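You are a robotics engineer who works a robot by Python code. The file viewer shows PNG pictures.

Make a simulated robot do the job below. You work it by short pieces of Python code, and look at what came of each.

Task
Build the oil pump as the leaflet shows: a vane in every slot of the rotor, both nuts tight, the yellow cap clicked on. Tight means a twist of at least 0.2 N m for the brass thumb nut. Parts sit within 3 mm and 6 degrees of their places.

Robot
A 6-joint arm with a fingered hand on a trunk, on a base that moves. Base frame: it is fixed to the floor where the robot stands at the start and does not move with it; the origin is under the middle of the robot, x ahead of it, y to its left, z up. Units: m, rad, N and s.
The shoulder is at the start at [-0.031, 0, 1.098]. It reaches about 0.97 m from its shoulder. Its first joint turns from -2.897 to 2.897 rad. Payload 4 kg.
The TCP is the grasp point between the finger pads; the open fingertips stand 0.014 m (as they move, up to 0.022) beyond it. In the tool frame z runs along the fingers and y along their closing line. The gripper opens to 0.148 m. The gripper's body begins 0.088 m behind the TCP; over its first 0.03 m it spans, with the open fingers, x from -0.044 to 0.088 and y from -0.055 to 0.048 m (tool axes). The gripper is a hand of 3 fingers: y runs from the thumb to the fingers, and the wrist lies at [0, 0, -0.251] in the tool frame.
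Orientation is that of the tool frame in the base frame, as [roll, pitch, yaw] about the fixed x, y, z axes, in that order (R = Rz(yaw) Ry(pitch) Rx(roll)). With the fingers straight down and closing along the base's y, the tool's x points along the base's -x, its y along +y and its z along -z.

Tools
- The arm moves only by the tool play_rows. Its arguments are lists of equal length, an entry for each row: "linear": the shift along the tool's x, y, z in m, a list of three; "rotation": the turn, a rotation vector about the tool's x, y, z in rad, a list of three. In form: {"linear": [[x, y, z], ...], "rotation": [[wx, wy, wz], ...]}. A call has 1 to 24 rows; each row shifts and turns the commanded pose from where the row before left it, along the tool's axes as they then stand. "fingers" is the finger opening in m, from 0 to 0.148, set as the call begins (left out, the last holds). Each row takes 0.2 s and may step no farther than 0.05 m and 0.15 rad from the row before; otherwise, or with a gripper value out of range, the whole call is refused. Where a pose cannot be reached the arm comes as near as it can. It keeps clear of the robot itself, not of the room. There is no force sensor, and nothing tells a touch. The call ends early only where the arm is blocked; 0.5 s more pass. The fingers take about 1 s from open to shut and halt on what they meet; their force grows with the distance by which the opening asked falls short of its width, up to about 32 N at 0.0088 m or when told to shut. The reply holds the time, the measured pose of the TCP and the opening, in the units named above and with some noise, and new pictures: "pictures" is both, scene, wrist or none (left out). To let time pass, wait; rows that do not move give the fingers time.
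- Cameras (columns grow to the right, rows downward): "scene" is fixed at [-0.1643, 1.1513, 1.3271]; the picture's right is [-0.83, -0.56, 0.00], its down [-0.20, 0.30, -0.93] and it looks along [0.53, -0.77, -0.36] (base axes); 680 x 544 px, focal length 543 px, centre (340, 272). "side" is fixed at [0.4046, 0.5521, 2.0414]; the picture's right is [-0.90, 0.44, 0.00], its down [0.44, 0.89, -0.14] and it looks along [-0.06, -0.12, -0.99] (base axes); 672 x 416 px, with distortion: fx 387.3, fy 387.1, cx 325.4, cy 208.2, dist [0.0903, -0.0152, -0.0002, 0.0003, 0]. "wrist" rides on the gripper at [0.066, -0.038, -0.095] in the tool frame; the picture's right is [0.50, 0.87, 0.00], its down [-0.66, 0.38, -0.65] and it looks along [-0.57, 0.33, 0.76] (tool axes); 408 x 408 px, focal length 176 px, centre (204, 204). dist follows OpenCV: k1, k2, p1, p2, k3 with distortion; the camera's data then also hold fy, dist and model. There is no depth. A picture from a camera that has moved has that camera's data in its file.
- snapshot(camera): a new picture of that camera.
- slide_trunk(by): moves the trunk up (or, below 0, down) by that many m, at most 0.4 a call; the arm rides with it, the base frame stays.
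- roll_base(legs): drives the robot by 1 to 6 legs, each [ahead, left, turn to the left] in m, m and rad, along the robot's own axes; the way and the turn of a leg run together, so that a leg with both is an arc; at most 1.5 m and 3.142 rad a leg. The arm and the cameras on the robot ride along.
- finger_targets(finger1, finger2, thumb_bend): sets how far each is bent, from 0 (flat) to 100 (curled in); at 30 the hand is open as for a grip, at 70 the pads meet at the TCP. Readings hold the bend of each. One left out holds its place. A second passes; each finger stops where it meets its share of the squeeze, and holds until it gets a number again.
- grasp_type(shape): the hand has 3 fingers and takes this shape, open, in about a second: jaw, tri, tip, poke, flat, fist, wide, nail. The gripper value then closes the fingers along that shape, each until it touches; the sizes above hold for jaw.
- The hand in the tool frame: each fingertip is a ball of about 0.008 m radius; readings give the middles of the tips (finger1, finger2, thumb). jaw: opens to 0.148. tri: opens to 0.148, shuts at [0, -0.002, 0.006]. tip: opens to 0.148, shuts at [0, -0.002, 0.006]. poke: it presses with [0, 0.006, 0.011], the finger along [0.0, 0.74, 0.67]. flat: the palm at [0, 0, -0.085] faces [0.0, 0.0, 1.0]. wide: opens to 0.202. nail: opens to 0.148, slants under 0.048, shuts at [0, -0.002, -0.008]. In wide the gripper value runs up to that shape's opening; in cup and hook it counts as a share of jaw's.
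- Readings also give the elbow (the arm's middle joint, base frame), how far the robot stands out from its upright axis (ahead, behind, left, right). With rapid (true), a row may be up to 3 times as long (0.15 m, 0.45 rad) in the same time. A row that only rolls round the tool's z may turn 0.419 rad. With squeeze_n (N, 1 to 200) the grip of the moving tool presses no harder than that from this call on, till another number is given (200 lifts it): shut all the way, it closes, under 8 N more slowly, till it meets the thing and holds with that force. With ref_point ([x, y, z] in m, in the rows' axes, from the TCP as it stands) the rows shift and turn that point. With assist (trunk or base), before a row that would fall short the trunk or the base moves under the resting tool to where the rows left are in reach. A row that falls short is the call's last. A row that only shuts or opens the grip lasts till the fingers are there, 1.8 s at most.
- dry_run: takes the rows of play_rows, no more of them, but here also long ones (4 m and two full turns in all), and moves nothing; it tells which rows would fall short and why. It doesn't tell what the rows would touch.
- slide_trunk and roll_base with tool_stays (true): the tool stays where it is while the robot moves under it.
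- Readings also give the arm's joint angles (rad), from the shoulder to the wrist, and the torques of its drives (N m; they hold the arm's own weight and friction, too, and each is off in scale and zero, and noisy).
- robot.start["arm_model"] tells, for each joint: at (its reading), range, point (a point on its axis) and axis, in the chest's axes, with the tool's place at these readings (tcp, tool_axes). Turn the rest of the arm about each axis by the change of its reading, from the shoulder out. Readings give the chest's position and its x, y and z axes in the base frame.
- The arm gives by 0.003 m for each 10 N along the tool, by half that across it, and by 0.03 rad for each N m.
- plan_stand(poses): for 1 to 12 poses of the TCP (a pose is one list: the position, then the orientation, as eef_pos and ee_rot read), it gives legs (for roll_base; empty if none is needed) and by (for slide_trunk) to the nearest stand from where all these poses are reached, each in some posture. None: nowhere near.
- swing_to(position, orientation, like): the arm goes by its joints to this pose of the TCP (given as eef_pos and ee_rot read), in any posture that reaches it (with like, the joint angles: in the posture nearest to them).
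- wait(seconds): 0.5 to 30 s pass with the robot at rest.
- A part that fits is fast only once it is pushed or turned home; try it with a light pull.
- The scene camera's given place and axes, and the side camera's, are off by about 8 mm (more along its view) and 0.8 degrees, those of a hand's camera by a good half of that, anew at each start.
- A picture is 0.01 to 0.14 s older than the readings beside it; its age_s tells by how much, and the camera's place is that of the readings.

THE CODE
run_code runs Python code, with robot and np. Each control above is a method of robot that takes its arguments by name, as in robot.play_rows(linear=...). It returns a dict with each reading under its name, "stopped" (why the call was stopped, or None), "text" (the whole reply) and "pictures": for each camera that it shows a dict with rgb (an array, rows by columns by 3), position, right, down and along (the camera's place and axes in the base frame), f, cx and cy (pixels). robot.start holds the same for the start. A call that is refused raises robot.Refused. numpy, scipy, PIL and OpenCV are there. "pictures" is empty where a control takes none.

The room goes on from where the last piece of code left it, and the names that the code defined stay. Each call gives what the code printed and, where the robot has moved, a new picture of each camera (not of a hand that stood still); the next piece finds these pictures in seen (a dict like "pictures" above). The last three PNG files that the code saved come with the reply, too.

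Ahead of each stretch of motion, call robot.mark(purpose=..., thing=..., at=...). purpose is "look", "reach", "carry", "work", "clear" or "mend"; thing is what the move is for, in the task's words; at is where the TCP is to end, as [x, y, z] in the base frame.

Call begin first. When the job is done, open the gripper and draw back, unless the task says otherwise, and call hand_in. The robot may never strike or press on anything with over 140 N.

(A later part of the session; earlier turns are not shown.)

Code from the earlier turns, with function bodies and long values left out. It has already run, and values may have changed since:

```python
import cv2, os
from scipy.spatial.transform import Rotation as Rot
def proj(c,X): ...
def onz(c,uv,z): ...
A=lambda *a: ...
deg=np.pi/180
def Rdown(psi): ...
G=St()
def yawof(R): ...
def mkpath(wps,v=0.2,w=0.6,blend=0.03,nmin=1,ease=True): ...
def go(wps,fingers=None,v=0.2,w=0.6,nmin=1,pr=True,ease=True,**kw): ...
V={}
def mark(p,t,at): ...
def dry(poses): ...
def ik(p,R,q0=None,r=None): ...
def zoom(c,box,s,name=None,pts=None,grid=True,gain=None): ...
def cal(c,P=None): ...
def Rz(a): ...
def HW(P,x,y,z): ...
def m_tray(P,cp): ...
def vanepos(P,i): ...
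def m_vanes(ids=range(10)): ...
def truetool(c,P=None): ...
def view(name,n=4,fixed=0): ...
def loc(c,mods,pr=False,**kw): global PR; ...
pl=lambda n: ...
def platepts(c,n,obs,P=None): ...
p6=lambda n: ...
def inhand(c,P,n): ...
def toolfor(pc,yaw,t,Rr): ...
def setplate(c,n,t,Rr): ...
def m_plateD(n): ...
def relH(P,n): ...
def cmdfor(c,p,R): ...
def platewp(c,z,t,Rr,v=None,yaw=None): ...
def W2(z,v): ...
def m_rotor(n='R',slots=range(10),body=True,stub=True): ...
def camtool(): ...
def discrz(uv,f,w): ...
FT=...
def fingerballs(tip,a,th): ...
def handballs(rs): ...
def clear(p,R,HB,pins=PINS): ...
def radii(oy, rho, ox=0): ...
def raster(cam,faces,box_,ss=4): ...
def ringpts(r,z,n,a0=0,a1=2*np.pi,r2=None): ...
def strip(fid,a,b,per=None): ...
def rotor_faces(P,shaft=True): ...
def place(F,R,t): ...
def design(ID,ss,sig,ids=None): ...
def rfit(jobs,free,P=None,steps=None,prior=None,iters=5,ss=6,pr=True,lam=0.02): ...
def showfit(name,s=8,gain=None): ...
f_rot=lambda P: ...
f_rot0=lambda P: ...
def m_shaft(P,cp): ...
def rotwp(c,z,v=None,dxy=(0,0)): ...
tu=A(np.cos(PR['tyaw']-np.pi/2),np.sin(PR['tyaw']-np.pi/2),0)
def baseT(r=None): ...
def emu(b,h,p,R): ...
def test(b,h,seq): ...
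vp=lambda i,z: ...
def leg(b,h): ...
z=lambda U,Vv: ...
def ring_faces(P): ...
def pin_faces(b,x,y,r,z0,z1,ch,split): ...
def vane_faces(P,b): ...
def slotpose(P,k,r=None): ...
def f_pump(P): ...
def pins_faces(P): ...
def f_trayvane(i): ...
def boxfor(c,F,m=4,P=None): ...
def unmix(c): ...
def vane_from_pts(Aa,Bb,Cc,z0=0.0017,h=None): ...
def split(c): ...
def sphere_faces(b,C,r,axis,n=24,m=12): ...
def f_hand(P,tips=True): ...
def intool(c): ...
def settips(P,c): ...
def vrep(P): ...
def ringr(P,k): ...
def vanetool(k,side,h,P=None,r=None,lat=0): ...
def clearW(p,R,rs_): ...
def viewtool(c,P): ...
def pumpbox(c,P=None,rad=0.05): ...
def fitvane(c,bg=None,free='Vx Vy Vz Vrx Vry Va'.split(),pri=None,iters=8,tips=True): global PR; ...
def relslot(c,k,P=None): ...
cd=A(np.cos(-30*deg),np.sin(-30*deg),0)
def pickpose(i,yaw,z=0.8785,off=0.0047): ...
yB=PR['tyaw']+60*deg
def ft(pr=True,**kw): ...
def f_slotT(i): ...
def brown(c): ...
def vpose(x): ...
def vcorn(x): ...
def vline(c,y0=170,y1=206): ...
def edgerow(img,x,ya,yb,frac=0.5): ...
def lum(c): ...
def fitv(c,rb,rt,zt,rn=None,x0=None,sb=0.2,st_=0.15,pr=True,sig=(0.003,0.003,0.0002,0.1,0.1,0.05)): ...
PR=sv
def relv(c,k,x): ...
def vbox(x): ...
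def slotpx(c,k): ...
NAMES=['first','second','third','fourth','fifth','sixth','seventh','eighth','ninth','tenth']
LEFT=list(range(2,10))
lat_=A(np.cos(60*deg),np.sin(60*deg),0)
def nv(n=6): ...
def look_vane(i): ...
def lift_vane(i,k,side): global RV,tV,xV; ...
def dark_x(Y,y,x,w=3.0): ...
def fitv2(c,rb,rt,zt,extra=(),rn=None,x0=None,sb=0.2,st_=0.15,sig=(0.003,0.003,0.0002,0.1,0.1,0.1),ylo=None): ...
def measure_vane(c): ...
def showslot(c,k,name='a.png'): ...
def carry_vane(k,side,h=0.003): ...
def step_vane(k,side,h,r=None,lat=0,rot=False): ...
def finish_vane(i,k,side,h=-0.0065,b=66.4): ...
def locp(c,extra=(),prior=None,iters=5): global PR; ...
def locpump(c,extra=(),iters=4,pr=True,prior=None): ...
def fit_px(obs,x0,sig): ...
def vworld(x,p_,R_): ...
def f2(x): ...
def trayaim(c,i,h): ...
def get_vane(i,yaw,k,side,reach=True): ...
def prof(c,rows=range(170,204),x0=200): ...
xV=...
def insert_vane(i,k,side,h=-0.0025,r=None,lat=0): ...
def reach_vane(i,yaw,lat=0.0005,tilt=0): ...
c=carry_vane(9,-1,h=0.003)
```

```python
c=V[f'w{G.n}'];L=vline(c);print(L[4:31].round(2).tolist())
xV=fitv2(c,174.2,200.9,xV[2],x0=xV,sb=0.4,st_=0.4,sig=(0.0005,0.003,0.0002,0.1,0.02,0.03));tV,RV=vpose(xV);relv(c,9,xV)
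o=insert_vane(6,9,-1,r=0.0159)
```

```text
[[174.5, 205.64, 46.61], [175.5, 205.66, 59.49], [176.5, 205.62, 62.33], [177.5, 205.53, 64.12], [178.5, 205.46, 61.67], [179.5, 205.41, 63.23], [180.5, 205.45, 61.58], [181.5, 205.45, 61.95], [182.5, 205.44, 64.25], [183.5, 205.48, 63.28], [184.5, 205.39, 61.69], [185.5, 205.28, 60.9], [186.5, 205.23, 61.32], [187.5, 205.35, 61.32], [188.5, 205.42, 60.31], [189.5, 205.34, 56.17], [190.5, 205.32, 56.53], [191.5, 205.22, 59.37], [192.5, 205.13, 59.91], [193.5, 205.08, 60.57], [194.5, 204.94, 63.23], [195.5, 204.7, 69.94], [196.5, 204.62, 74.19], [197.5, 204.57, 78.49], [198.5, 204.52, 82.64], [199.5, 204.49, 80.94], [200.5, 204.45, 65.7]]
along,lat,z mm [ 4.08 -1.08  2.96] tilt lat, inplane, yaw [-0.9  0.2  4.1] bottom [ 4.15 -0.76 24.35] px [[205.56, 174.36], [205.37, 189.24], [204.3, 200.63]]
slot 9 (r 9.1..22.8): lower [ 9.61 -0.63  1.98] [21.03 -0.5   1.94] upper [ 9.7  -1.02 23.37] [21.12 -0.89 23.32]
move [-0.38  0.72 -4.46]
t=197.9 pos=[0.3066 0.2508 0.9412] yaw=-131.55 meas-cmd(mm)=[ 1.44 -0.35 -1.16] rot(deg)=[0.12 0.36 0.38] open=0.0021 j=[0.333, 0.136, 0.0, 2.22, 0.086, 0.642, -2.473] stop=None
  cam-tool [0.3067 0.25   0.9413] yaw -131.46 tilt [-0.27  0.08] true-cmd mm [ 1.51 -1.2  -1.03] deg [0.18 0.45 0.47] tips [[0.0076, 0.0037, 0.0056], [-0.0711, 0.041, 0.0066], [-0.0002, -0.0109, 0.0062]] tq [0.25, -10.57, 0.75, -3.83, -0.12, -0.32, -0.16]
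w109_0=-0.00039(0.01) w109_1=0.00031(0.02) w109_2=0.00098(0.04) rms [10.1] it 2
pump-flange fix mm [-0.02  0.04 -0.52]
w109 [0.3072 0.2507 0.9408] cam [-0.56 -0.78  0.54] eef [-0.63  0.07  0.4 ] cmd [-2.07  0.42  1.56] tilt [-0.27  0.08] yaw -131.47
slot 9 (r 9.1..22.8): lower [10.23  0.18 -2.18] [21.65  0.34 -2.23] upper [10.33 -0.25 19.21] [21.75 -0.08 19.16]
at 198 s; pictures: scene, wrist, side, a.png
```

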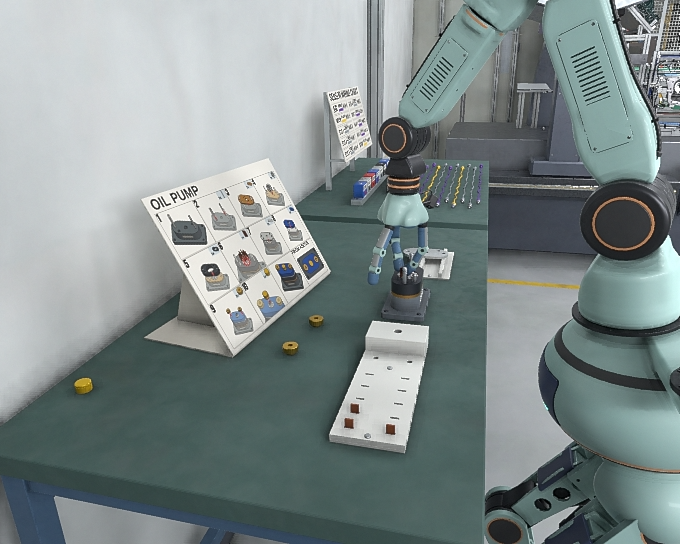

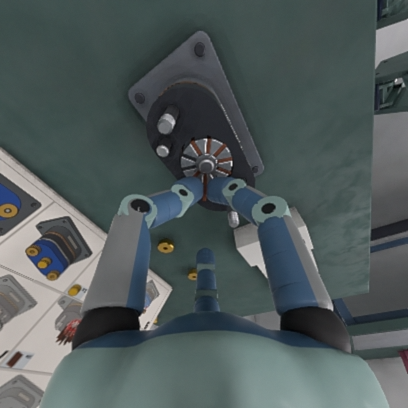

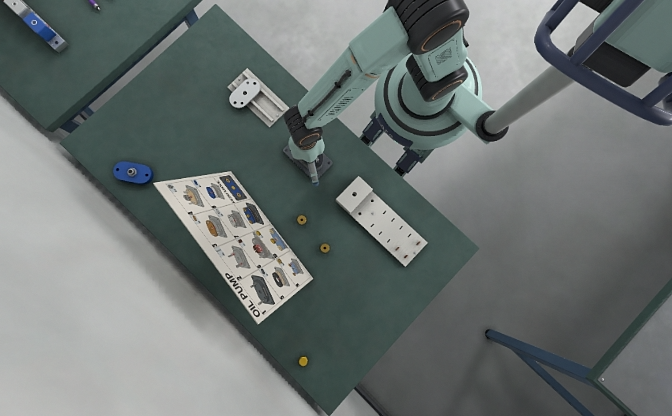

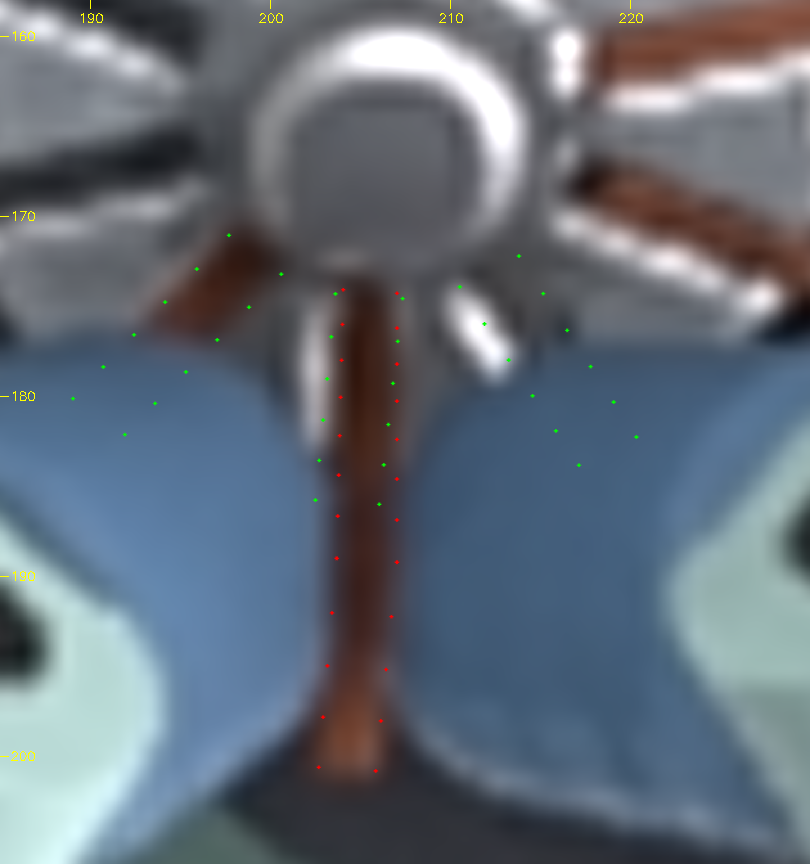

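```python
finish_vane(6,9,-1,h=-0.006)
```

```text
t=198.7 pos=[0.3059 0.2521 0.9374] yaw=-131.55 meas-cmd(mm)=[ 0.55  1.25 -1.16] rot(deg)=[0.12 0.36 0.38] open=0.0021 j=[0.333, 0.147, 0.0, 2.224, 0.087, 0.63, -2.473] stop=None
  cam-tool [0.3056 0.2506 0.9373] yaw -131.58 tilt [-0.17 -0.01] true-cmd mm [ 0.25 -0.27 -1.22] deg [0.09 0.34 0.35] tips [[0.0076, 0.0037, 0.0056], [-0.0711, 0.041, 0.0066], [-0.0002, -0.0109, 0.0062]] tq [0.27, -10.57, 0.55, -3.71, -0.15, -0.33, -0.2]
bend [66.0, 30.0, 66.0] tips [[0.0129, 0.0075, 0.0055], [-0.0711, 0.041, 0.0066], [0.0, -0.0166, 0.0063]] open 0.0114 None
at 200 s; pictures: scene, wrist, side, a.png
```

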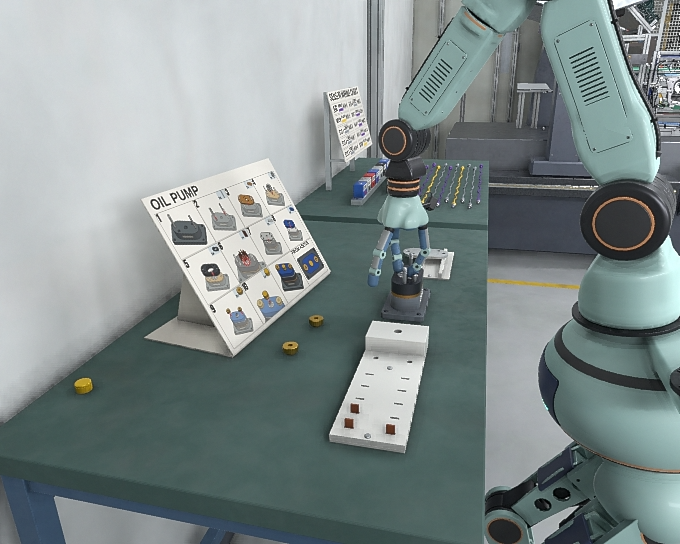

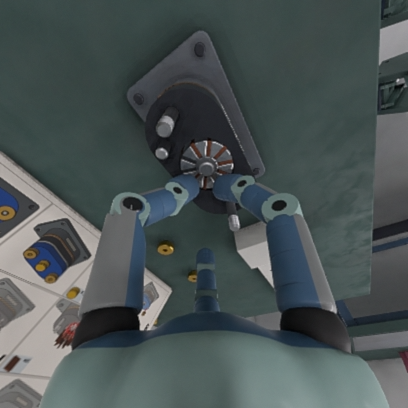

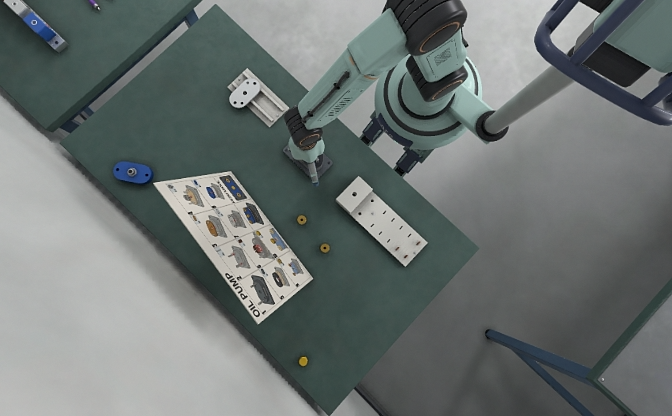

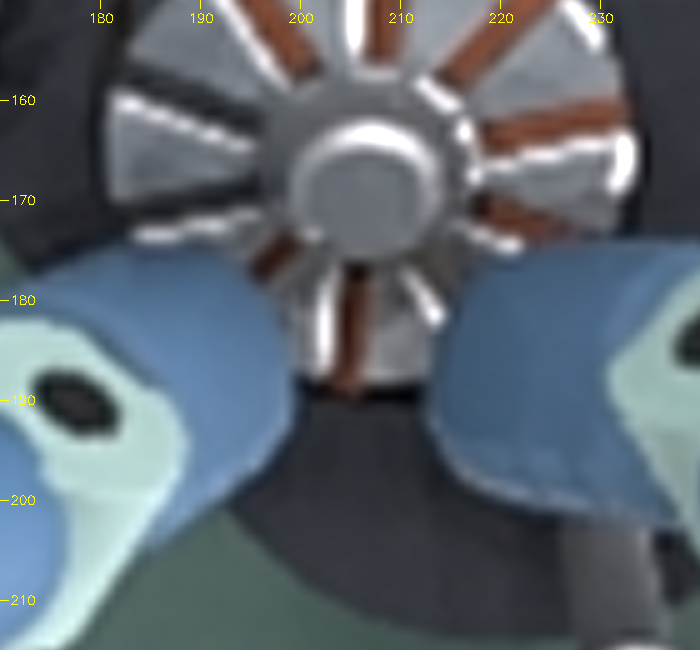

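```python
G.offT=A(-0.0004,0.0005,0.0003)
get_vane(7,yB,7,-1)
```

```text
t=203.1 pos=[0.1925 0.612  0.8767] yaw=169.71 meas-cmd(mm)=[-1.55 -0.41 -1.4 ] rot(deg)=[0.14 0.27 0.34] open=0.0114 j=[-0.621, 0.433, 0.0, 1.997, -0.155, 0.592, -0.305] stop=None
  cam-tool [0.1938 0.6103 0.8784] yaw 169.78 tilt [-0.22  0.05] true-cmd mm [-0.23 -2.14  0.34] deg [0.05 0.22 0.42] tips [[0.0126, 0.0082, 0.0061], [-0.0711, 0.041, 0.0066], [0.0, -0.0166, 0.0063]] tq [-2.3, -15.12, 0.52, -4.0, -0.12, -0.18, -0.13]
w111 [0.1928 0.6116 0.8781] cam [ 1.01 -1.34  0.37] eef [-0.32  0.39 -1.38] cmd [1.23 0.8  0.02] tilt [-0.24  0.07] yaw 169.73
vane top in hand (along,lat,z) [4.16 1.47 2.29]
along,lat,z mm [4.99 1.38 2.16] tilt lat, inplane, yaw [-1.  -0.4 -1. ] bottom (along,lat,z) [ 4.84  1.77 23.54] px [[207.98, 174.09], [208.02, 188.81], [208.05, 200.45]]
bend [69.0, 30.0, 69.0] tips [[0.0098, 0.0054, 0.0058], [-0.0711, 0.041, 0.0066], [0.0003, -0.0097, 0.0064]] open 0.0026 None
w112 [0.1927 0.612  0.8784] cam [ 1.08 -1.46  0.4 ] eef [-0.26  0.31 -1.37] cmd [ 1.4   0.42 -0.27] tilt [-0.22  0.09] yaw 169.76
z in hand 0.002586916148454333
t=205.8 pos=[0.1737 0.588  0.9033] yaw=169.82 meas-cmd(mm)=[-0.8  -1.64 -0.8 ] rot(deg)=[0.13 0.21 0.46] open=0.0037 j=[-0.63, 0.326, 0.0, 2.089, -0.154, 0.606, -0.298] stop=None
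  cam-tool [0.1746 0.588  0.9046] yaw 169.74 tilt [-0.2   0.01] true-cmd mm [ 0.08 -1.68  0.45] deg [0.01 0.2  0.37] tips [[0.0098, 0.0058, 0.0066], [-0.0711, 0.041, 0.0066], [0.0003, -0.0097, 0.0064]] tq [-1.87, -13.22, 0.55, -4.07, -0.12, -0.15, -0.15]
[175.74  69.99 158.56] [202.3  171.01 175.45] []
along,lat,z mm [ 2.61 -0.01  2.58] tilt lat, inplane, yaw [-0.   1.2  0. ] bottom [ 3.07 -0.   23.96] px [[205.97, 175.75], [206.26, 191.17], [206.15, 202.29]]
at 206 s; pictures: scene, wrist, side, a.png, b.png
```

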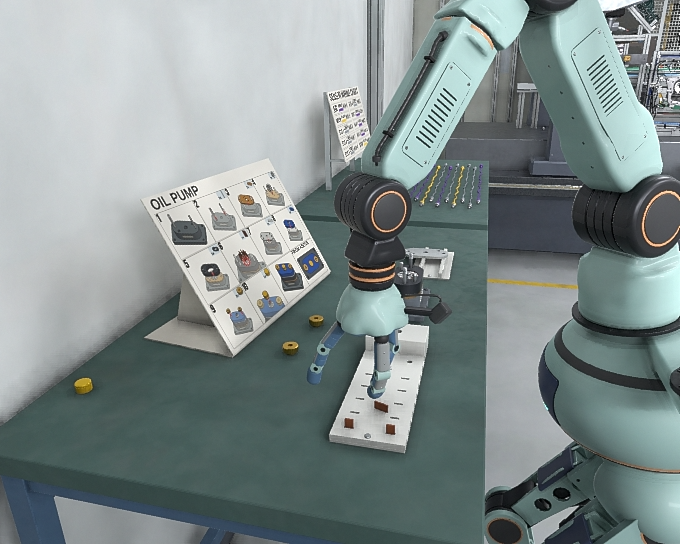

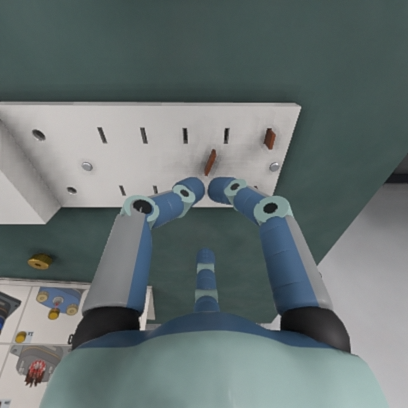

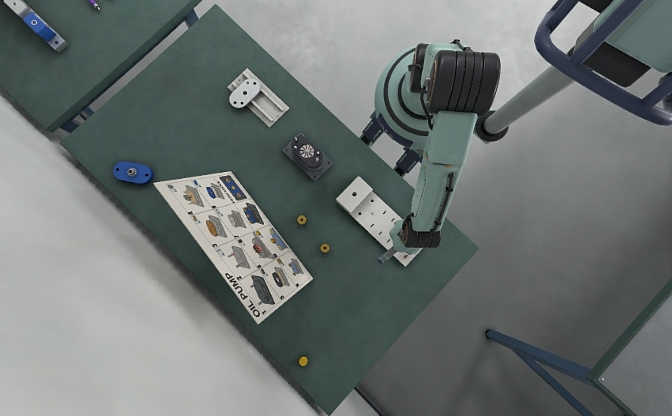

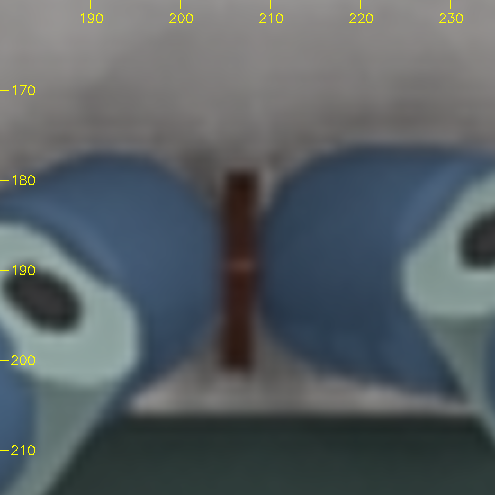

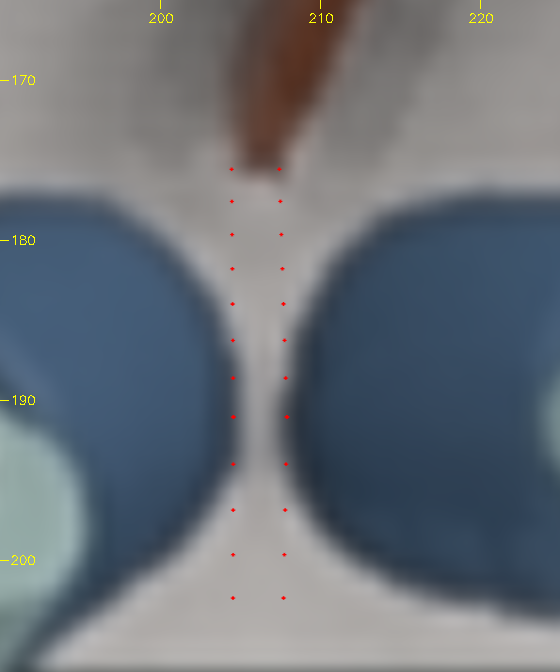

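```python
c=view('w114',n=10,fixed=24);G.n=114
loc(c,[m_tray,m_vanes(LEFT)])
zoom(c,(185,135,235,190),16,'a.png')
zoom(c['S'],(355,385,405,440),16,'b.png')
```

```text
w114 [0.1746 0.5889 0.9045] cam [-0.07 -0.96  0.05] eef [-0.95 -0.91 -1.2 ] cmd [-0.15  0.72 -0.4 ] tilt [-0.21  0.03] yaw 169.71
at 206 s; pictures: a.png, b.png
```

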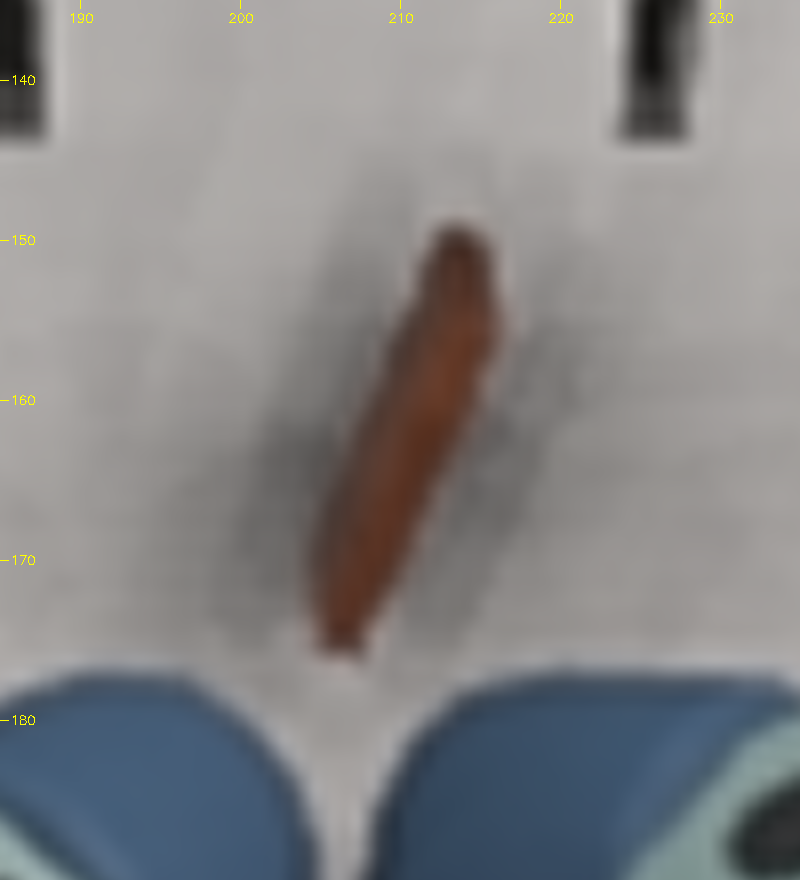

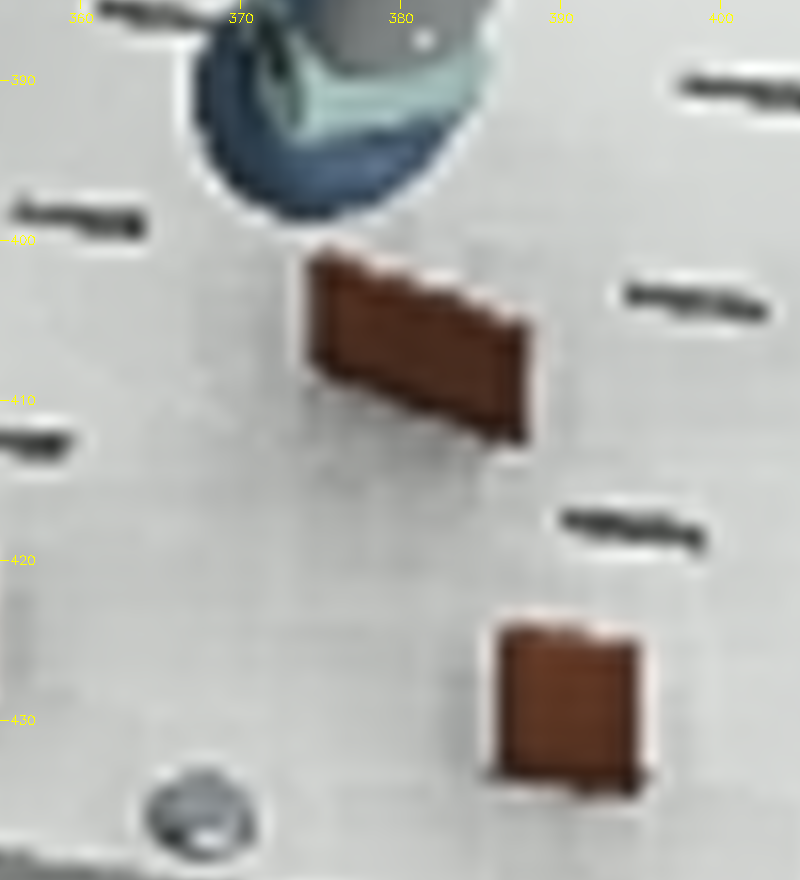

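```python
def f_lying(P):
    Rl=Rz(P['La'])@np.array([[0,0,-1],[0,1,0],[1,0,0]],float)   # vane x (width) -> up, vane -z (length) -> +x
    return place(vane_faces(P,800)+[(812,np.array([[P['Vw'],-P['Vt'],-P['Vh']],[P['Vw'],P['Vt'],-P['Vh']],[-P['Vw'],P['Vt'],-P['Vh']],[-P['Vw'],-P['Vt'],-P['Vh']]]))],Rl,A(P['Lx'],P['Ly'],P['tz']+P['Vw'])-Rz(P['La'])[:,0]*P['Vh']/2)
cw=cal(c);a=onz(cw,A(213.5,149.2),PR['tz']);b=onz(cw,A(206.3,175.8),PR['tz']+0.0114);print(a,b,np.linalg.norm((a-b)[:2]))
PR.update(Lx=(a[0]+b[0])/2,Ly=(a[1]+b[1])/2,La=np.arctan2(b[1]-a[1],b[0]-a[0]))
bx=(199,144,222,178);mk=np.ones((34,23),bool)
PR=rfit([(c,f_lying,bx,0.6,6,1,mk)],['Lx','Ly','La'],iters=6,ss=6)
showfit('a.png',s=12)
Lc=A(PR['Lx'],PR['Ly'],PR['tz']);eL=Rz(PR['La'])[:,0];print(Lc,PR['La']/deg,Lc@tu if len(tu)==3 else Lc[:2]@tu)
cs=cal(c['S']);zoom(c['S'],(365,392,397,420),20,'b.png',pts=proj(cs,np.array([Lc+eL*s*0.0107+A(0,0,z) for s in(1,-1) for z in(0,0.0114)])))
print(FT)
```

```text
[0.1494 0.587  0.8629] [0.17   0.5877 0.8743] 0.02067775908274651
Lx=0.15973(0.13) Ly=0.58751(0.07) La=0.00291(7.64) rms [8.2] it 2
[0.1597 0.5875 0.8629] 0.1669230931579216 0.3455210342657286
{'f': {'r': [8.7, 19.7, 28, 52.4, 81.9], 'rd': [26.1, 35.9, 43.4, 64.2, 78.2], 'zd': [-8.8, -9.3, -10, -13.8, -16], 'rm': [41.4, 49.2, 54.7, 66.3, 66.8], 'zm': [-39.4, -40.6, -42.1, -47.8, -48.2]}, 'th': {'r': [9.4, 20.7, 27.9, 53.4, 81.5], 'rd': [20.8, 30.4, 37.4, 56.9, 78.5], 'zd': [-13.8, -13.5, -14, -16.2, -16.1], 'rm': [43, 50.7, 56, 67.6, 66.3], 'zm': [-38.8, -40.2, -41.9, -48.1, -47.2]}}
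at 206 s; pictures: a.png, b.png
```

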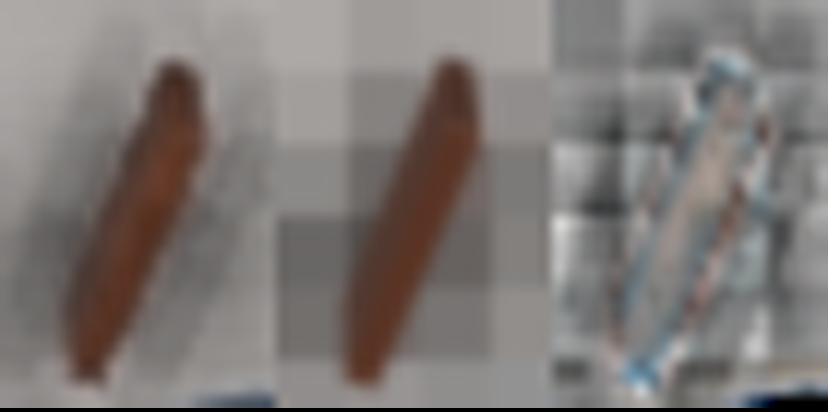

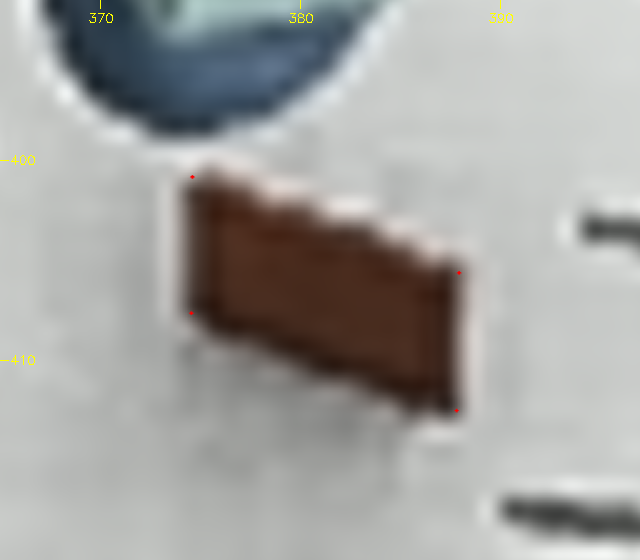

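```python
CP=cd*0.0047+A(0,0,0.0063)     # pinch point in the tool frame
def leanR(az,th):   # camera side toward azimuth az, body leaning to the camera side by th
    return Rdown(az-30*deg)@Rot.from_rotvec(lat_*th).as_matrix()
R=leanR(np.pi,45*deg);print('tool z',R[:,2])
def vaneballs(i):
    R=Rz(PR['tyaw']-np.pi/2);return np.array([vanepos(PR,i)+R@A(a,b,z) for a in np.linspace(-.0057,.0057,5) for b in(-.0013,.0013) for z in np.linspace(.863,.8758,5)])
for az,name in((np.pi,'toward -x'),(0,'toward +x')):
  for al in(40,45,50):
    R=leanR(az+PR['La'],al*deg);e=A(np.cos(az),np.sin(az),0);ct=Lc+e*0.0057+A(0,0,0.0086);p=ct-R@CP
    HB=handballs([0.012,0.082,0.012]);X=HB[0]@R.T+p
    cl=min((np.linalg.norm(X[:,None]-vaneballs(i)[None],axis=2)-HB[1][:,None]).min() for i in LEFT)
    q0=np.array(G.r['joint angles']);q0[6]=0 if az else 3
    q,er=ik(p,R,q0);print(name,al,p.round(4),'low',((X[:,2]-HB[1])[[0,8,17,54,62,71]]).round(4),'vanes',round(cl*1000,1),q.round(2),round(er,4))
R=leanR(np.pi+PR['La'],45*deg);ct=Lc+A(-0.0057,0,0.0086);p=ct-R@CP
print(dry(mkpath([(p+A(0,0,0.03),R),(p,R)]))['text'])
for k in(7,6):
  for ga in(35,40,45,50):
    sp,sR=slotpose(PR,k,0.0151+0.0028);R=leanR(yawof(sR)+np.pi,-ga*deg);p=sp+A(0,0,0.0164-0.006)-R@CP
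    HB=handballs([0.0125,0.082,0.0125]);X=HB[0]@R.T+p
    q0=np.array(G.r['joint angles']);q0[6]=-1;q0[0]=0.4
    print(k,ga,[round(clearW(p,R,[r,0.082,r])*1000,1) for r in(0.0095,0.0125)],'f2 tip',(Rz(PR['hyaw']).T@(X[27]-HW(PR,0,0,0))).round(3),ik(p,R,q0)[0].round(2))
```

```text
tool z [-0.7071 -0.     -0.7071]
toward -x 40 [0.1617 0.5875 0.8733] low [0.8642 0.88   0.9073 0.8642 0.8817 0.9071] vanes 22.4 [-0.38  0.66  0.    1.73  0.42  1.19 -0.59] 0.0
toward -x 45 [0.1618 0.5875 0.8726] low [0.8642 0.8797 0.9057 0.8642 0.881  0.9056] vanes 23.4 [-0.36  0.72  0.    1.68  0.45  1.27 -0.62] 0.0
toward -x 50 [0.1619 0.5875 0.8719] low [0.8643 0.8793 0.9037 0.8643 0.8801 0.9037] vanes 22.7 [-0.34  0.77  0.    1.62  0.47  1.36 -0.64] 0.0
toward +x 40 [0.1578 0.5875 0.8733] low [0.8642 0.88   0.9073 0.8642 0.8817 0.9071] vanes 26.7 [-1.03  0.49  0.    2.34 -1.54  0.81  4.88] 0.0
toward +x 45 [0.1577 0.5875 0.8726] low [0.8642 0.8797 0.9057 0.8642 0.881  0.9056] vanes 24.6 [-1.07  0.54  0.    2.34 -1.58  0.9   4.97] 0.0
toward +x 50 [0.1576 0.5875 0.8719] low [0.8643 0.8793 0.9037 0.8643 0.8801 0.9037] vanes 22.5 [-1.1   0.59  0.    2.34 -1.6   1.    5.05] 0.0
every row is in reach
fingertips at the last pose, as now bent (base frame): [[0.154, 0.595, 0.871], [0.215, 0.587, 0.81], [0.153, 0.578, 0.872]]
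7 35 [np.float64(-5.1), np.float64(-6.5)] f2 tip [-0.027 -0.085  0.98 ] [ 0.42  0.04  0.    2.64 -0.36 -0.32 -0.75]
7 40 [np.float64(-4.4), np.float64(-5.5)] f2 tip [-0.026 -0.081  0.986] [ 0.42  0.07  0.    2.7  -0.25 -0.48 -0.86]
7 45 [np.float64(-3.6), np.float64(-4.9)] f2 tip [-0.024 -0.076  0.992] [ 0.43  0.11  0.    2.76 -0.2  -0.66 -0.92]
7 50 [np.float64(-3.0), np.float64(-4.5)] f2 tip [-0.023 -0.07   0.997] [ 0.43  0.17  0.    2.8  -0.17 -0.86 -0.96]
6 35 [np.float64(3.8), np.float64(4.0)] f2 tip [-0.072 -0.053  0.98 ] [ 0.13  0.08  0.    2.56  1.36 -0.42 -1.66]
6 40 [np.float64(0.4), np.float64(0.8)] f2 tip [-0.068 -0.05   0.986] [ 0.08  0.1   0.    2.6   1.2  -0.54 -1.46]
6 45 [np.float64(-2.9), np.float64(-2.0)] f2 tip [-0.064 -0.047  0.992] [ 0.03  0.14  0.    2.64  1.11 -0.67 -1.31]
6 50 [np.float64(-4.7), np.float64(-3.5)] f2 tip [-0.06  -0.044  0.997] [-0.03  0.2   0.    2.67  1.06 -0.81 -1.19]
at 206 s; pictures: scene, wrist, side
```

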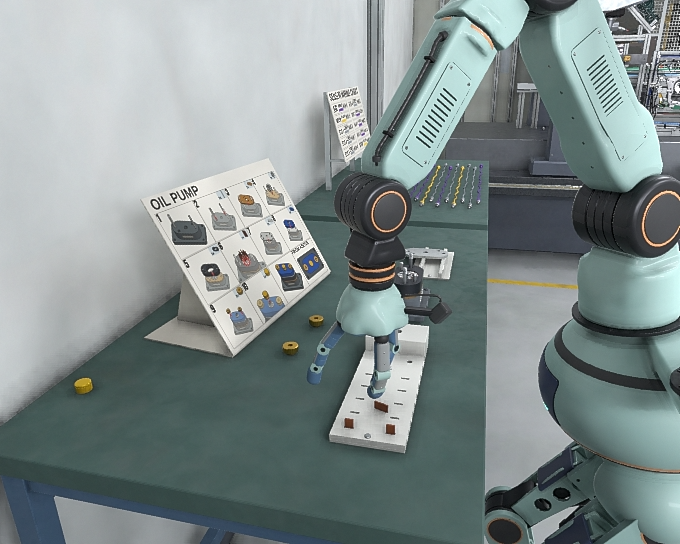

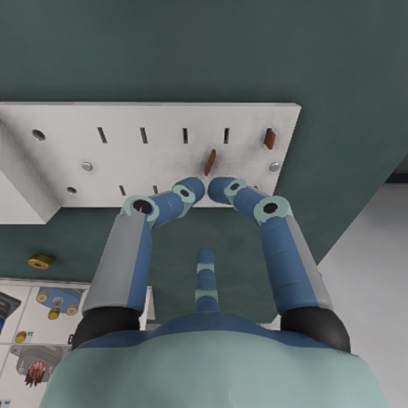

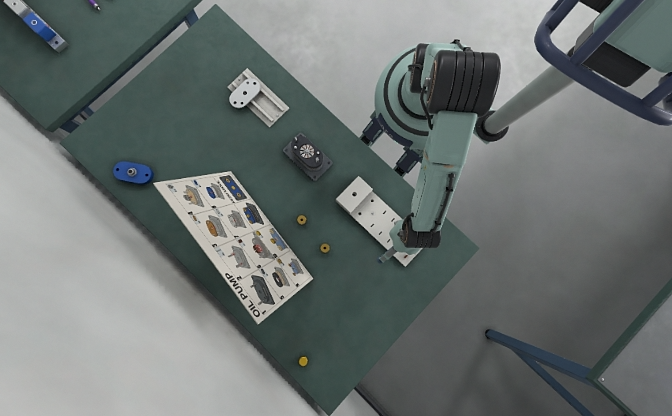

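```python
def leanR(az,th): return Rdown(az-30*deg)@Rot.from_rotvec(-lat_*th).as_matrix()
R=leanR(np.pi,45*deg);print('tool z',R[:,2])
for az,name in((np.pi,'toward -x'),(0,'toward +x')):
  for al in(40,45,50):
    R=leanR(az+PR['La'],al*deg);e=A(np.cos(az),np.sin(az),0);ct=Lc+e*0.0057+A(0,0,0.0086);p=ct-R@CP
    HB=handballs([0.012,0.082,0.012]);X=HB[0]@R.T+p
    cl=min((np.linalg.norm(X[:,None]-vaneballs(i)[None],axis=2)-HB[1][:,None]).min() for i in LEFT)
    q0=np.array(G.r['joint angles']);q0[6]=0 if az else 3
    q,er=ik(p,R,q0);print(name,al,p.round(4),'low',((X[:,2]-HB[1])[[0,8,17,54,62,71]]).round(4),'vanes',round(cl*1000,1),q.round(2),round(er,4))
R=leanR(np.pi+PR['La'],45*deg);ct=Lc+A(-0.0057,0,0.0086);p=ct-R@CP
print(dry(mkpath([(p+A(0,0,0.03),R),(p,R)]))['text'])
for k in(7,6):
  for ga in(35,40,45,50):
    sp,sR=slotpose(PR,k,0.0151+0.0028);R=leanR(yawof(sR)+np.pi,-ga*deg);p=sp+A(0,0,0.0164-0.006)-R@CP
    HB=handballs([0.0125,0.082,0.0125]);X=HB[0]@R.T+p
    q0=np.array(G.r['joint angles']);q0[6]=-1;q0[0]=0.4
    print(k,ga,[round(clearW(p,R,[r,0.082,r])*1000,1) for r in(0.0095,0.0125)],'f2 tip',(Rz(PR['hyaw']).T@(X[27]-HW(PR,0,0,0))).round(3),ik(p,R,q0)[0].round(2))
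print(robot.start['arm_model'])
```

```text
tool z [ 0.7071  0.     -0.7071]
toward -x 40 [0.1536 0.5875 0.8793] low [0.8617 0.8673 0.8852 0.8617 0.8729 0.8844] vanes 0.9 [-1.04  0.47  0.    2.34 -1.51  0.82  1.72] 0.0
toward -x 45 [0.1529 0.5875 0.8793] low [0.8616 0.8658 0.8814 0.8616 0.8713 0.8806] vanes -1.2 [-1.08  0.52  0.    2.35 -1.55  0.91  1.81] 0.0
toward -x 50 [0.1522 0.5875 0.8791] low [0.8614 0.8643 0.8774 0.8614 0.8696 0.8766] vanes -3.6 [-1.12  0.57  0.    2.34 -1.58  1.    1.89] 0.0
toward +x 40 [0.1659 0.5875 0.8793] low [0.8617 0.8673 0.8852 0.8617 0.8729 0.8844] vanes 22.9 [-0.37  0.66  0.    1.72  0.41  1.2   2.55] 0.0
toward +x 45 [0.1666 0.5875 0.8793] low [0.8616 0.8658 0.8814 0.8616 0.8713 0.8806] vanes 22.5 [-0.35  0.71  0.    1.66  0.44  1.29  2.53] 0.0
toward +x 50 [0.1672 0.5875 0.8791] low [0.8614 0.8643 0.8774 0.8614 0.8696 0.8766] vanes 22.2 [-0.33  0.76  0.    1.61  0.47  1.38  2.51] 0.0
every row is in reach
fingertips at the last pose, as now bent (base frame): [[0.153, 0.595, 0.872], [0.215, 0.587, 0.932], [0.153, 0.578, 0.871]]
7 35 [np.float64(1.0), np.float64(0.1)] f2 tip [-0.028 -0.086  0.879] [ 0.36  0.57  0.    1.65  0.02  1.39 -1.12]
7 40 [np.float64(0.6), np.float64(-0.2)] f2 tip [-0.026 -0.081  0.873] [ 0.36  0.63  0.    1.58  0.01  1.49 -1.12]
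7 45 [np.float64(0.2), np.float64(-0.5)] f2 tip [-0.025 -0.077  0.867] [ 0.36  0.69  0.    1.51  0.01  1.58 -1.11]
7 50 [np.float64(-0.1), np.float64(-0.9)] f2 tip [-0.023 -0.071  0.862] [ 0.35  0.75  0.    1.44  0.01  1.68 -1.11]
6 35 [np.float64(-2.5), np.float64(-1.8)] f2 tip [-0.073 -0.053  0.879] [ 0.56  0.54  0.    1.73  0.3   1.34 -0.84]
6 40 [np.float64(-4.7), np.float64(-3.9)] f2 tip [-0.069 -0.05   0.873] [ 0.57  0.6   0.    1.66  0.31  1.43 -0.85]
6 45 [np.float64(-6.8), np.float64(-6.1)] f2 tip [-0.065 -0.047  0.867] [ 0.58  0.66  0.    1.6   0.32  1.52 -0.86]
6 50 [np.float64(-8.7), np.float64(-7.8)] f2 tip [-0.06  -0.044  0.862] [ 0.58  0.72  0.    1.54  0.33  1.61 -0.86]
{'at': [-1.64375, 1.0472, 0.0, 0.6908, -0.15656, 1.41668, 0.09791], 'range': [[-2.86234, 2.86234], [-1.46608, 2.05949], [0.0, 0.0], [0.03491, 2.56563], [-2.86234, 2.86234], [-2.00713, 2.00713], [-3.00197, 3.00197]], 'point': [[0.03, 0.0, -0.1675], [0.03, 0.0, 0.0], [0.0229, 0.097, 0.0562], [0.005, 0.3424, 0.1542], [-0.0034, 0.4574, 0.1733], [-0.0203, 0.6885, 0.1342], [-0.0095, 0.6886, 0.065]], 'axis': [[0.0, 0.0, -1.0], [-0.9973, -0.0728, 0.0], [0.0, 0.0, 0.0], [-0.9973, -0.0728, 0.0], [-0.0718, 0.9834, -0.1665], [-0.9833, -0.0978, -0.1537], [0.1544, 0.0001, -0.988]], 'slides': [False, False, False, False, False, False, False], 'tcp': [0.0184, 0.6886, -0.1135], 'tool_axes': [[-0.988, 0.0, -0.1544], [0.0, 1.0, 0.0001], [0.1544, 0.0001, -0.988]]}
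at 206 s; pictures: scene, wrist, side
```

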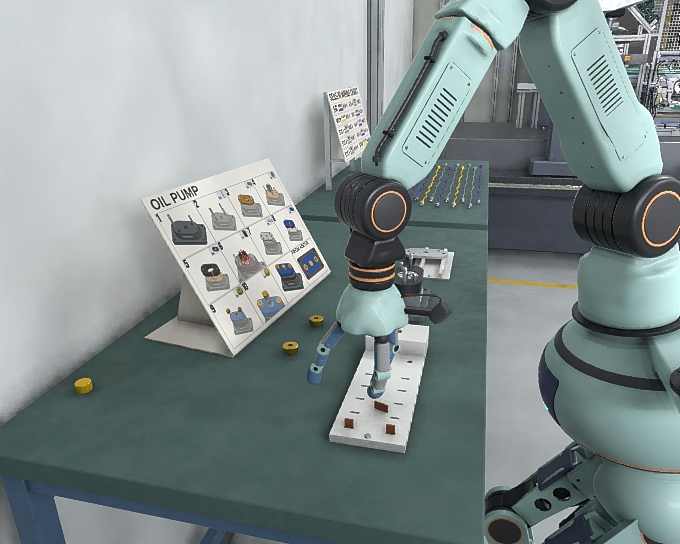

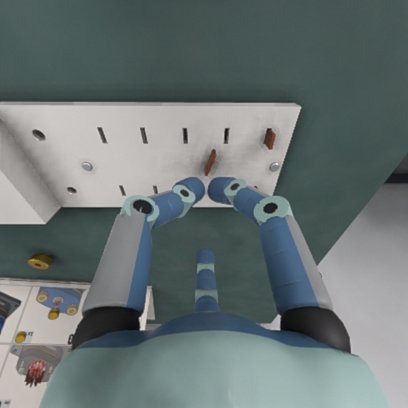

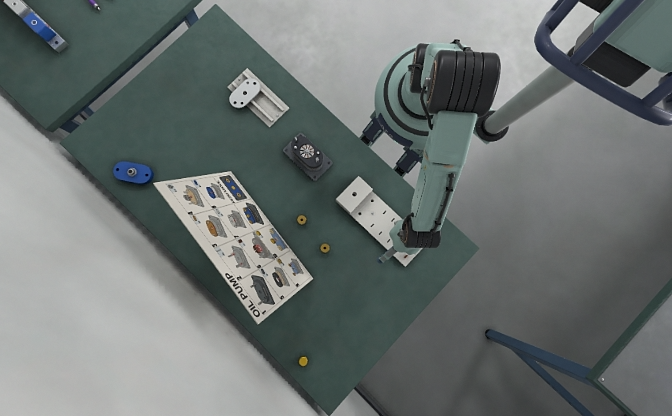

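```python
def knuck(c):
    Y=lum(c);o=[]
    for x0,x1,y0,y1 in((176,196,186,202),(226,244,180,195)):
        w=Y[y0:y1,x0:x1];f=c['f32'][y0:y1,x0:x1];m=(np.abs(f[...,2]-f[...,0])<9)&(w<np.percentile(w,90)*0.45)
        m=cv2.morphologyEx(m.astype(np.uint8),cv2.MORPH_OPEN,np.ones((3,3),np.uint8));n,lb,stt,ce=cv2.connectedComponentsWithStats(m)
        o.append(ce[1+np.argmax(stt[1:,4])]+A(x0+.5,y0+.5) if n>1 else A(np.nan,np.nan))
    return o[1][0]-o[0][0],np.round(o,1).tolist()
for n in('w63','w64','w72','w73','w79','w80','w85','w86','w92','w93','w99','w100','w106','w107','w112','w113'): print(n,knuck(V[n]))
NAMES[7],NAMES[8],NAMES[9]='fallen vane'[:-5],'eighth','ninth'
p,R=pickpose(8,yB,z=0.8782,off=0.0052);p=p-R@lat_*0.0005
mark('reach','eighth vane',p)
ft(finger1=66.4,thumb_bend=66.4)
pc,Rc=cmdfor(V['w114'],p,R);pc=pc-A(0,0.0003,0)
go([(A(pc[0],pc[1],0.903),Rc,0.12),(pc,Rc,0.05)],squeeze_n=8)
LEFT.remove(8);c=look_vane(8)
```

```text
w63 (np.float64(50.39999999999998), [[186.3, 193.7], [236.7, 185.7]])
w64 (np.float64(48.0), [[187.5, 194.5], [235.5, 186.5]])
w72 (np.float64(48.65384615384616), [[184.5, 193.5], [233.2, 187.6]])
w73 (np.float64(nan), [[nan, nan], [233.1, 188.6]])
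w79 (np.float64(46.81818181818181), [[188.7, 194.9], [235.5, 186.5]])
w80 (np.float64(48.81818181818181), [[188.7, 194.9], [237.5, 186.0]])
w85 (np.float64(50.400000000000006), [[185.5, 193.5], [235.9, 186.5]])
w86 (np.float64(nan), [[nan, nan], [nan, nan]])
w92 (np.float64(50.99431818181819), [[184.3, 193.1], [235.3, 186.8]])
w93 (np.float64(45.857493857493864), [[184.8, 194.1], [230.7, 187.1]])
w99 (np.float64(49.11948051948053), [[184.5, 193.1], [233.6, 188.0]])
w100 (np.float64(51.14393939393938), [[185.1, 193.8], [236.2, 186.7]])
w106 (np.float64(51.0), [[184.4, 193.1], [235.4, 186.9]])
w107 (np.float64(49.64285714285714), [[183.4, 192.6], [233.0, 187.0]])
w112 (np.float64(49.746153846153845), [[185.2, 193.4], [234.9, 186.5]])
w113 (np.float64(49.96000000000001), [[185.1, 193.5], [235.1, 186.6]])
bend [66.0, 30.0, 66.0] tips [[0.0126, 0.0087, 0.006], [-0.0711, 0.041, 0.0066], [-0.0004, -0.0148, 0.0064]] open 0.0112 None
t=208.7 pos=[0.1276 0.6274 0.8767] yaw=169.31 meas-cmd(mm)=[-1.51  0.57 -1.1 ] rot(deg)=[0.2  0.3  0.29] open=0.0115 j=[-0.764, 0.412, 0.0, 2.068, -0.197, 0.559, -0.113] stop=None
  cam-tool [0.1291 0.6258 0.8776] yaw 169.13 tilt [-0.11  0.01] true-cmd mm [-0.02 -1.06 -0.23] deg [0.04 0.32 0.1 ] tips [[0.0126, 0.0087, 0.006], [-0.0711, 0.041, 0.0066], [-0.0004, -0.0148, 0.0064]] tq [-2.24, -13.88, 0.64, -3.31, -0.19, -0.31, -0.1]
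w115 [0.1284 0.627  0.8783] cam [ 0.67 -1.26 -0.77] eef [-0.83  0.36 -1.63] cmd [ 0.69 -0.21 -0.54] tilt [-0.11  0.02] yaw 169.13
vane top in hand (along,lat,z) [ 4.61 -0.39  2.54]
along,lat,z mm [ 4.08 -0.4   2.63] tilt lat, inplane, yaw [-0.1  0.3 -0.6] bottom (along,lat,z) [ 4.18 -0.35 24.02] px [[205.49, 174.52], [205.66, 189.49], [205.74, 200.91]]
at 209 s; pictures: scene, wrist, side, a.png
```

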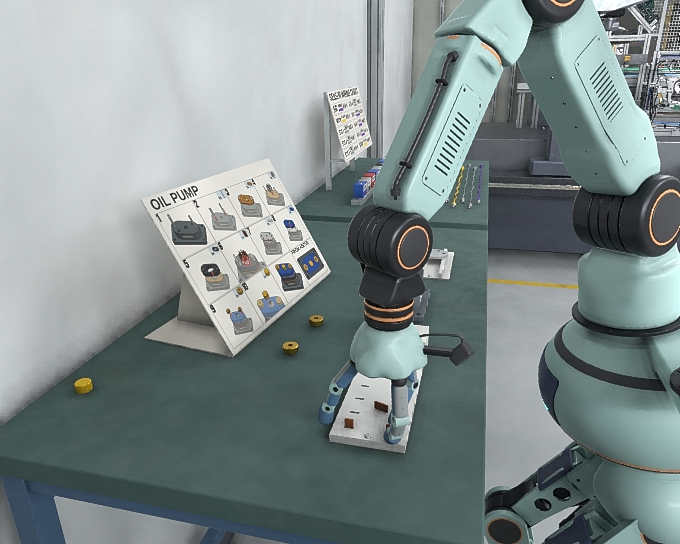

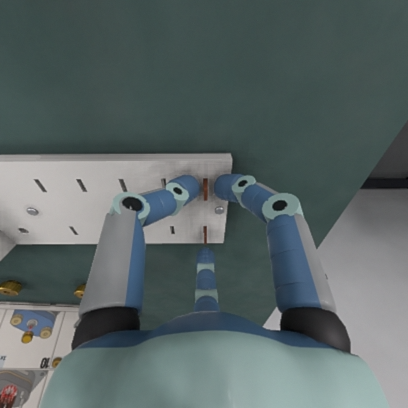

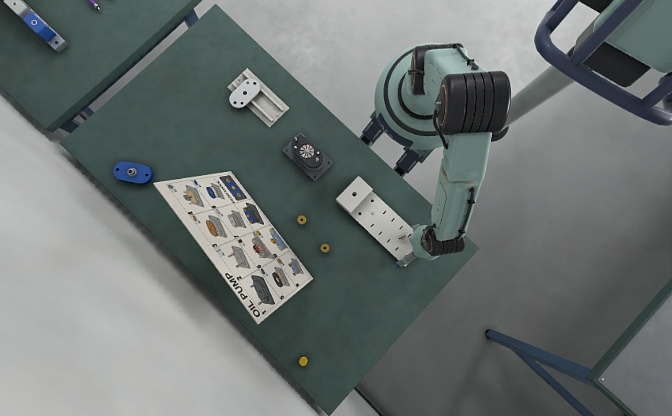

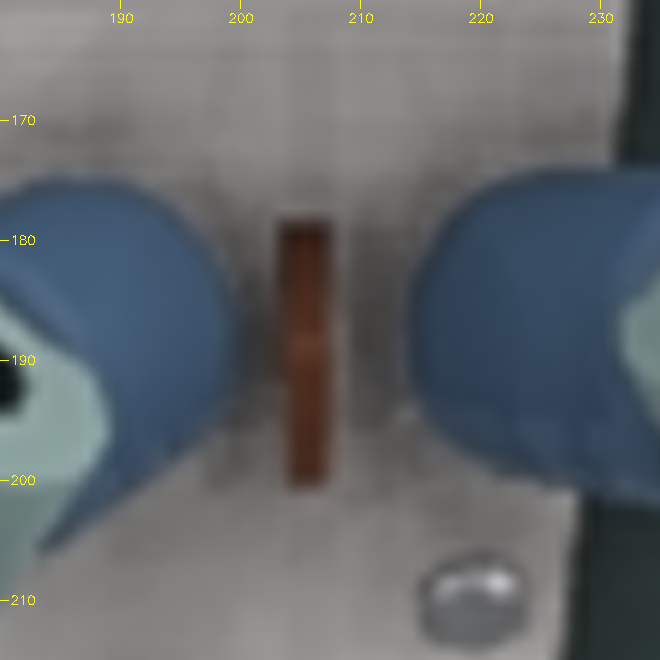

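```python
def rsum():
    t=np.array(G.r['fingertips']);return (t[0,:2]@A(np.cos(30*deg),np.sin(30*deg))*1000,-t[2,1]*1000)
def pinch_vane(i,b=70.4,d=0.0):
    ft(finger1=round(b-d,1),thumb_bend=round(b+d,1));print('r',rsum())
    c=nv(4);zoom(c,(185,165,228,210),14,'a.png');loc(c,[m_tray,m_vanes(LEFT)] if LEFT else [m_tray]);p_,R_=truetool(c)
    G.e=Rz(30*deg)@R_.T@(vanepos(PR,i)+A(0,0,PR['vz'])-p_);print('z in hand',G.e[2],knuck(c))
    return sum(rsum())<19.3
if pinch_vane(8,d=-0.1): lift_vane(8,7,-1);print(rsum())
```

```text
bend [69.0, 30.0, 70.0] tips [[0.0086, 0.0052, 0.0067], [-0.0711, 0.041, 0.0066], [0.0002, -0.0079, 0.0071]] open 0.0005 None
r (np.float64(10.047818472546172), np.float64(7.9))
w116 [0.1282 0.627  0.8789] cam [-0.36 -0.65  1.53] eef [-0.77 -1.4  -0.53] cmd [ 0.95 -0.17 -1.14] tilt [-0.12 -0.02] yaw 169.15
z in hand 0.0031394872937165175 (np.float64(46.01120448179273), [[187.4, 194.1], [233.5, 187.5]])
t=211.2 pos=[0.1329 0.6119 0.905 ] yaw=169.31 meas-cmd(mm)=[-1.19 -0.78  1.2 ] rot(deg)=[0.2  0.3  0.29] open=0.0006 j=[-0.744, 0.333, 0.0, 2.096, -0.178, 0.604, -0.155] stop=None
  cam-tool [0.1333 0.6115 0.9039] yaw 169.29 tilt [-0.25  0.13] true-cmd mm [-0.8  -1.18  0.15] deg [0.17 0.47 0.27] tips [[0.0079, 0.0038, 0.0062], [-0.0711, 0.041, 0.0066], [0.0, -0.009, 0.0056]] tq [-1.97, -12.71, 0.62, -4.03, -0.16, -0.18, -0.16]
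[174.66 162.92  69.09] [201.1   33.77 164.54] [[175.86, 205.1], [176.86, 205.1], [177.86, 205.2], [178.86, 205.3], [200.3, 207.08], [199.7, 207.03]]
along,lat,z mm [3.4  0.71 3.13] tilt lat, inplane, yaw [4.7 1.2 0.1] bottom [ 3.83 -1.06 24.44] px [[204.75, 174.67], [207.22, 189.89], [207.03, 201.09]]
(np.float64(8.741600689897068), np.float64(9.0))
at 211 s; pictures: scene, wrist, side, a.png, b.png
```

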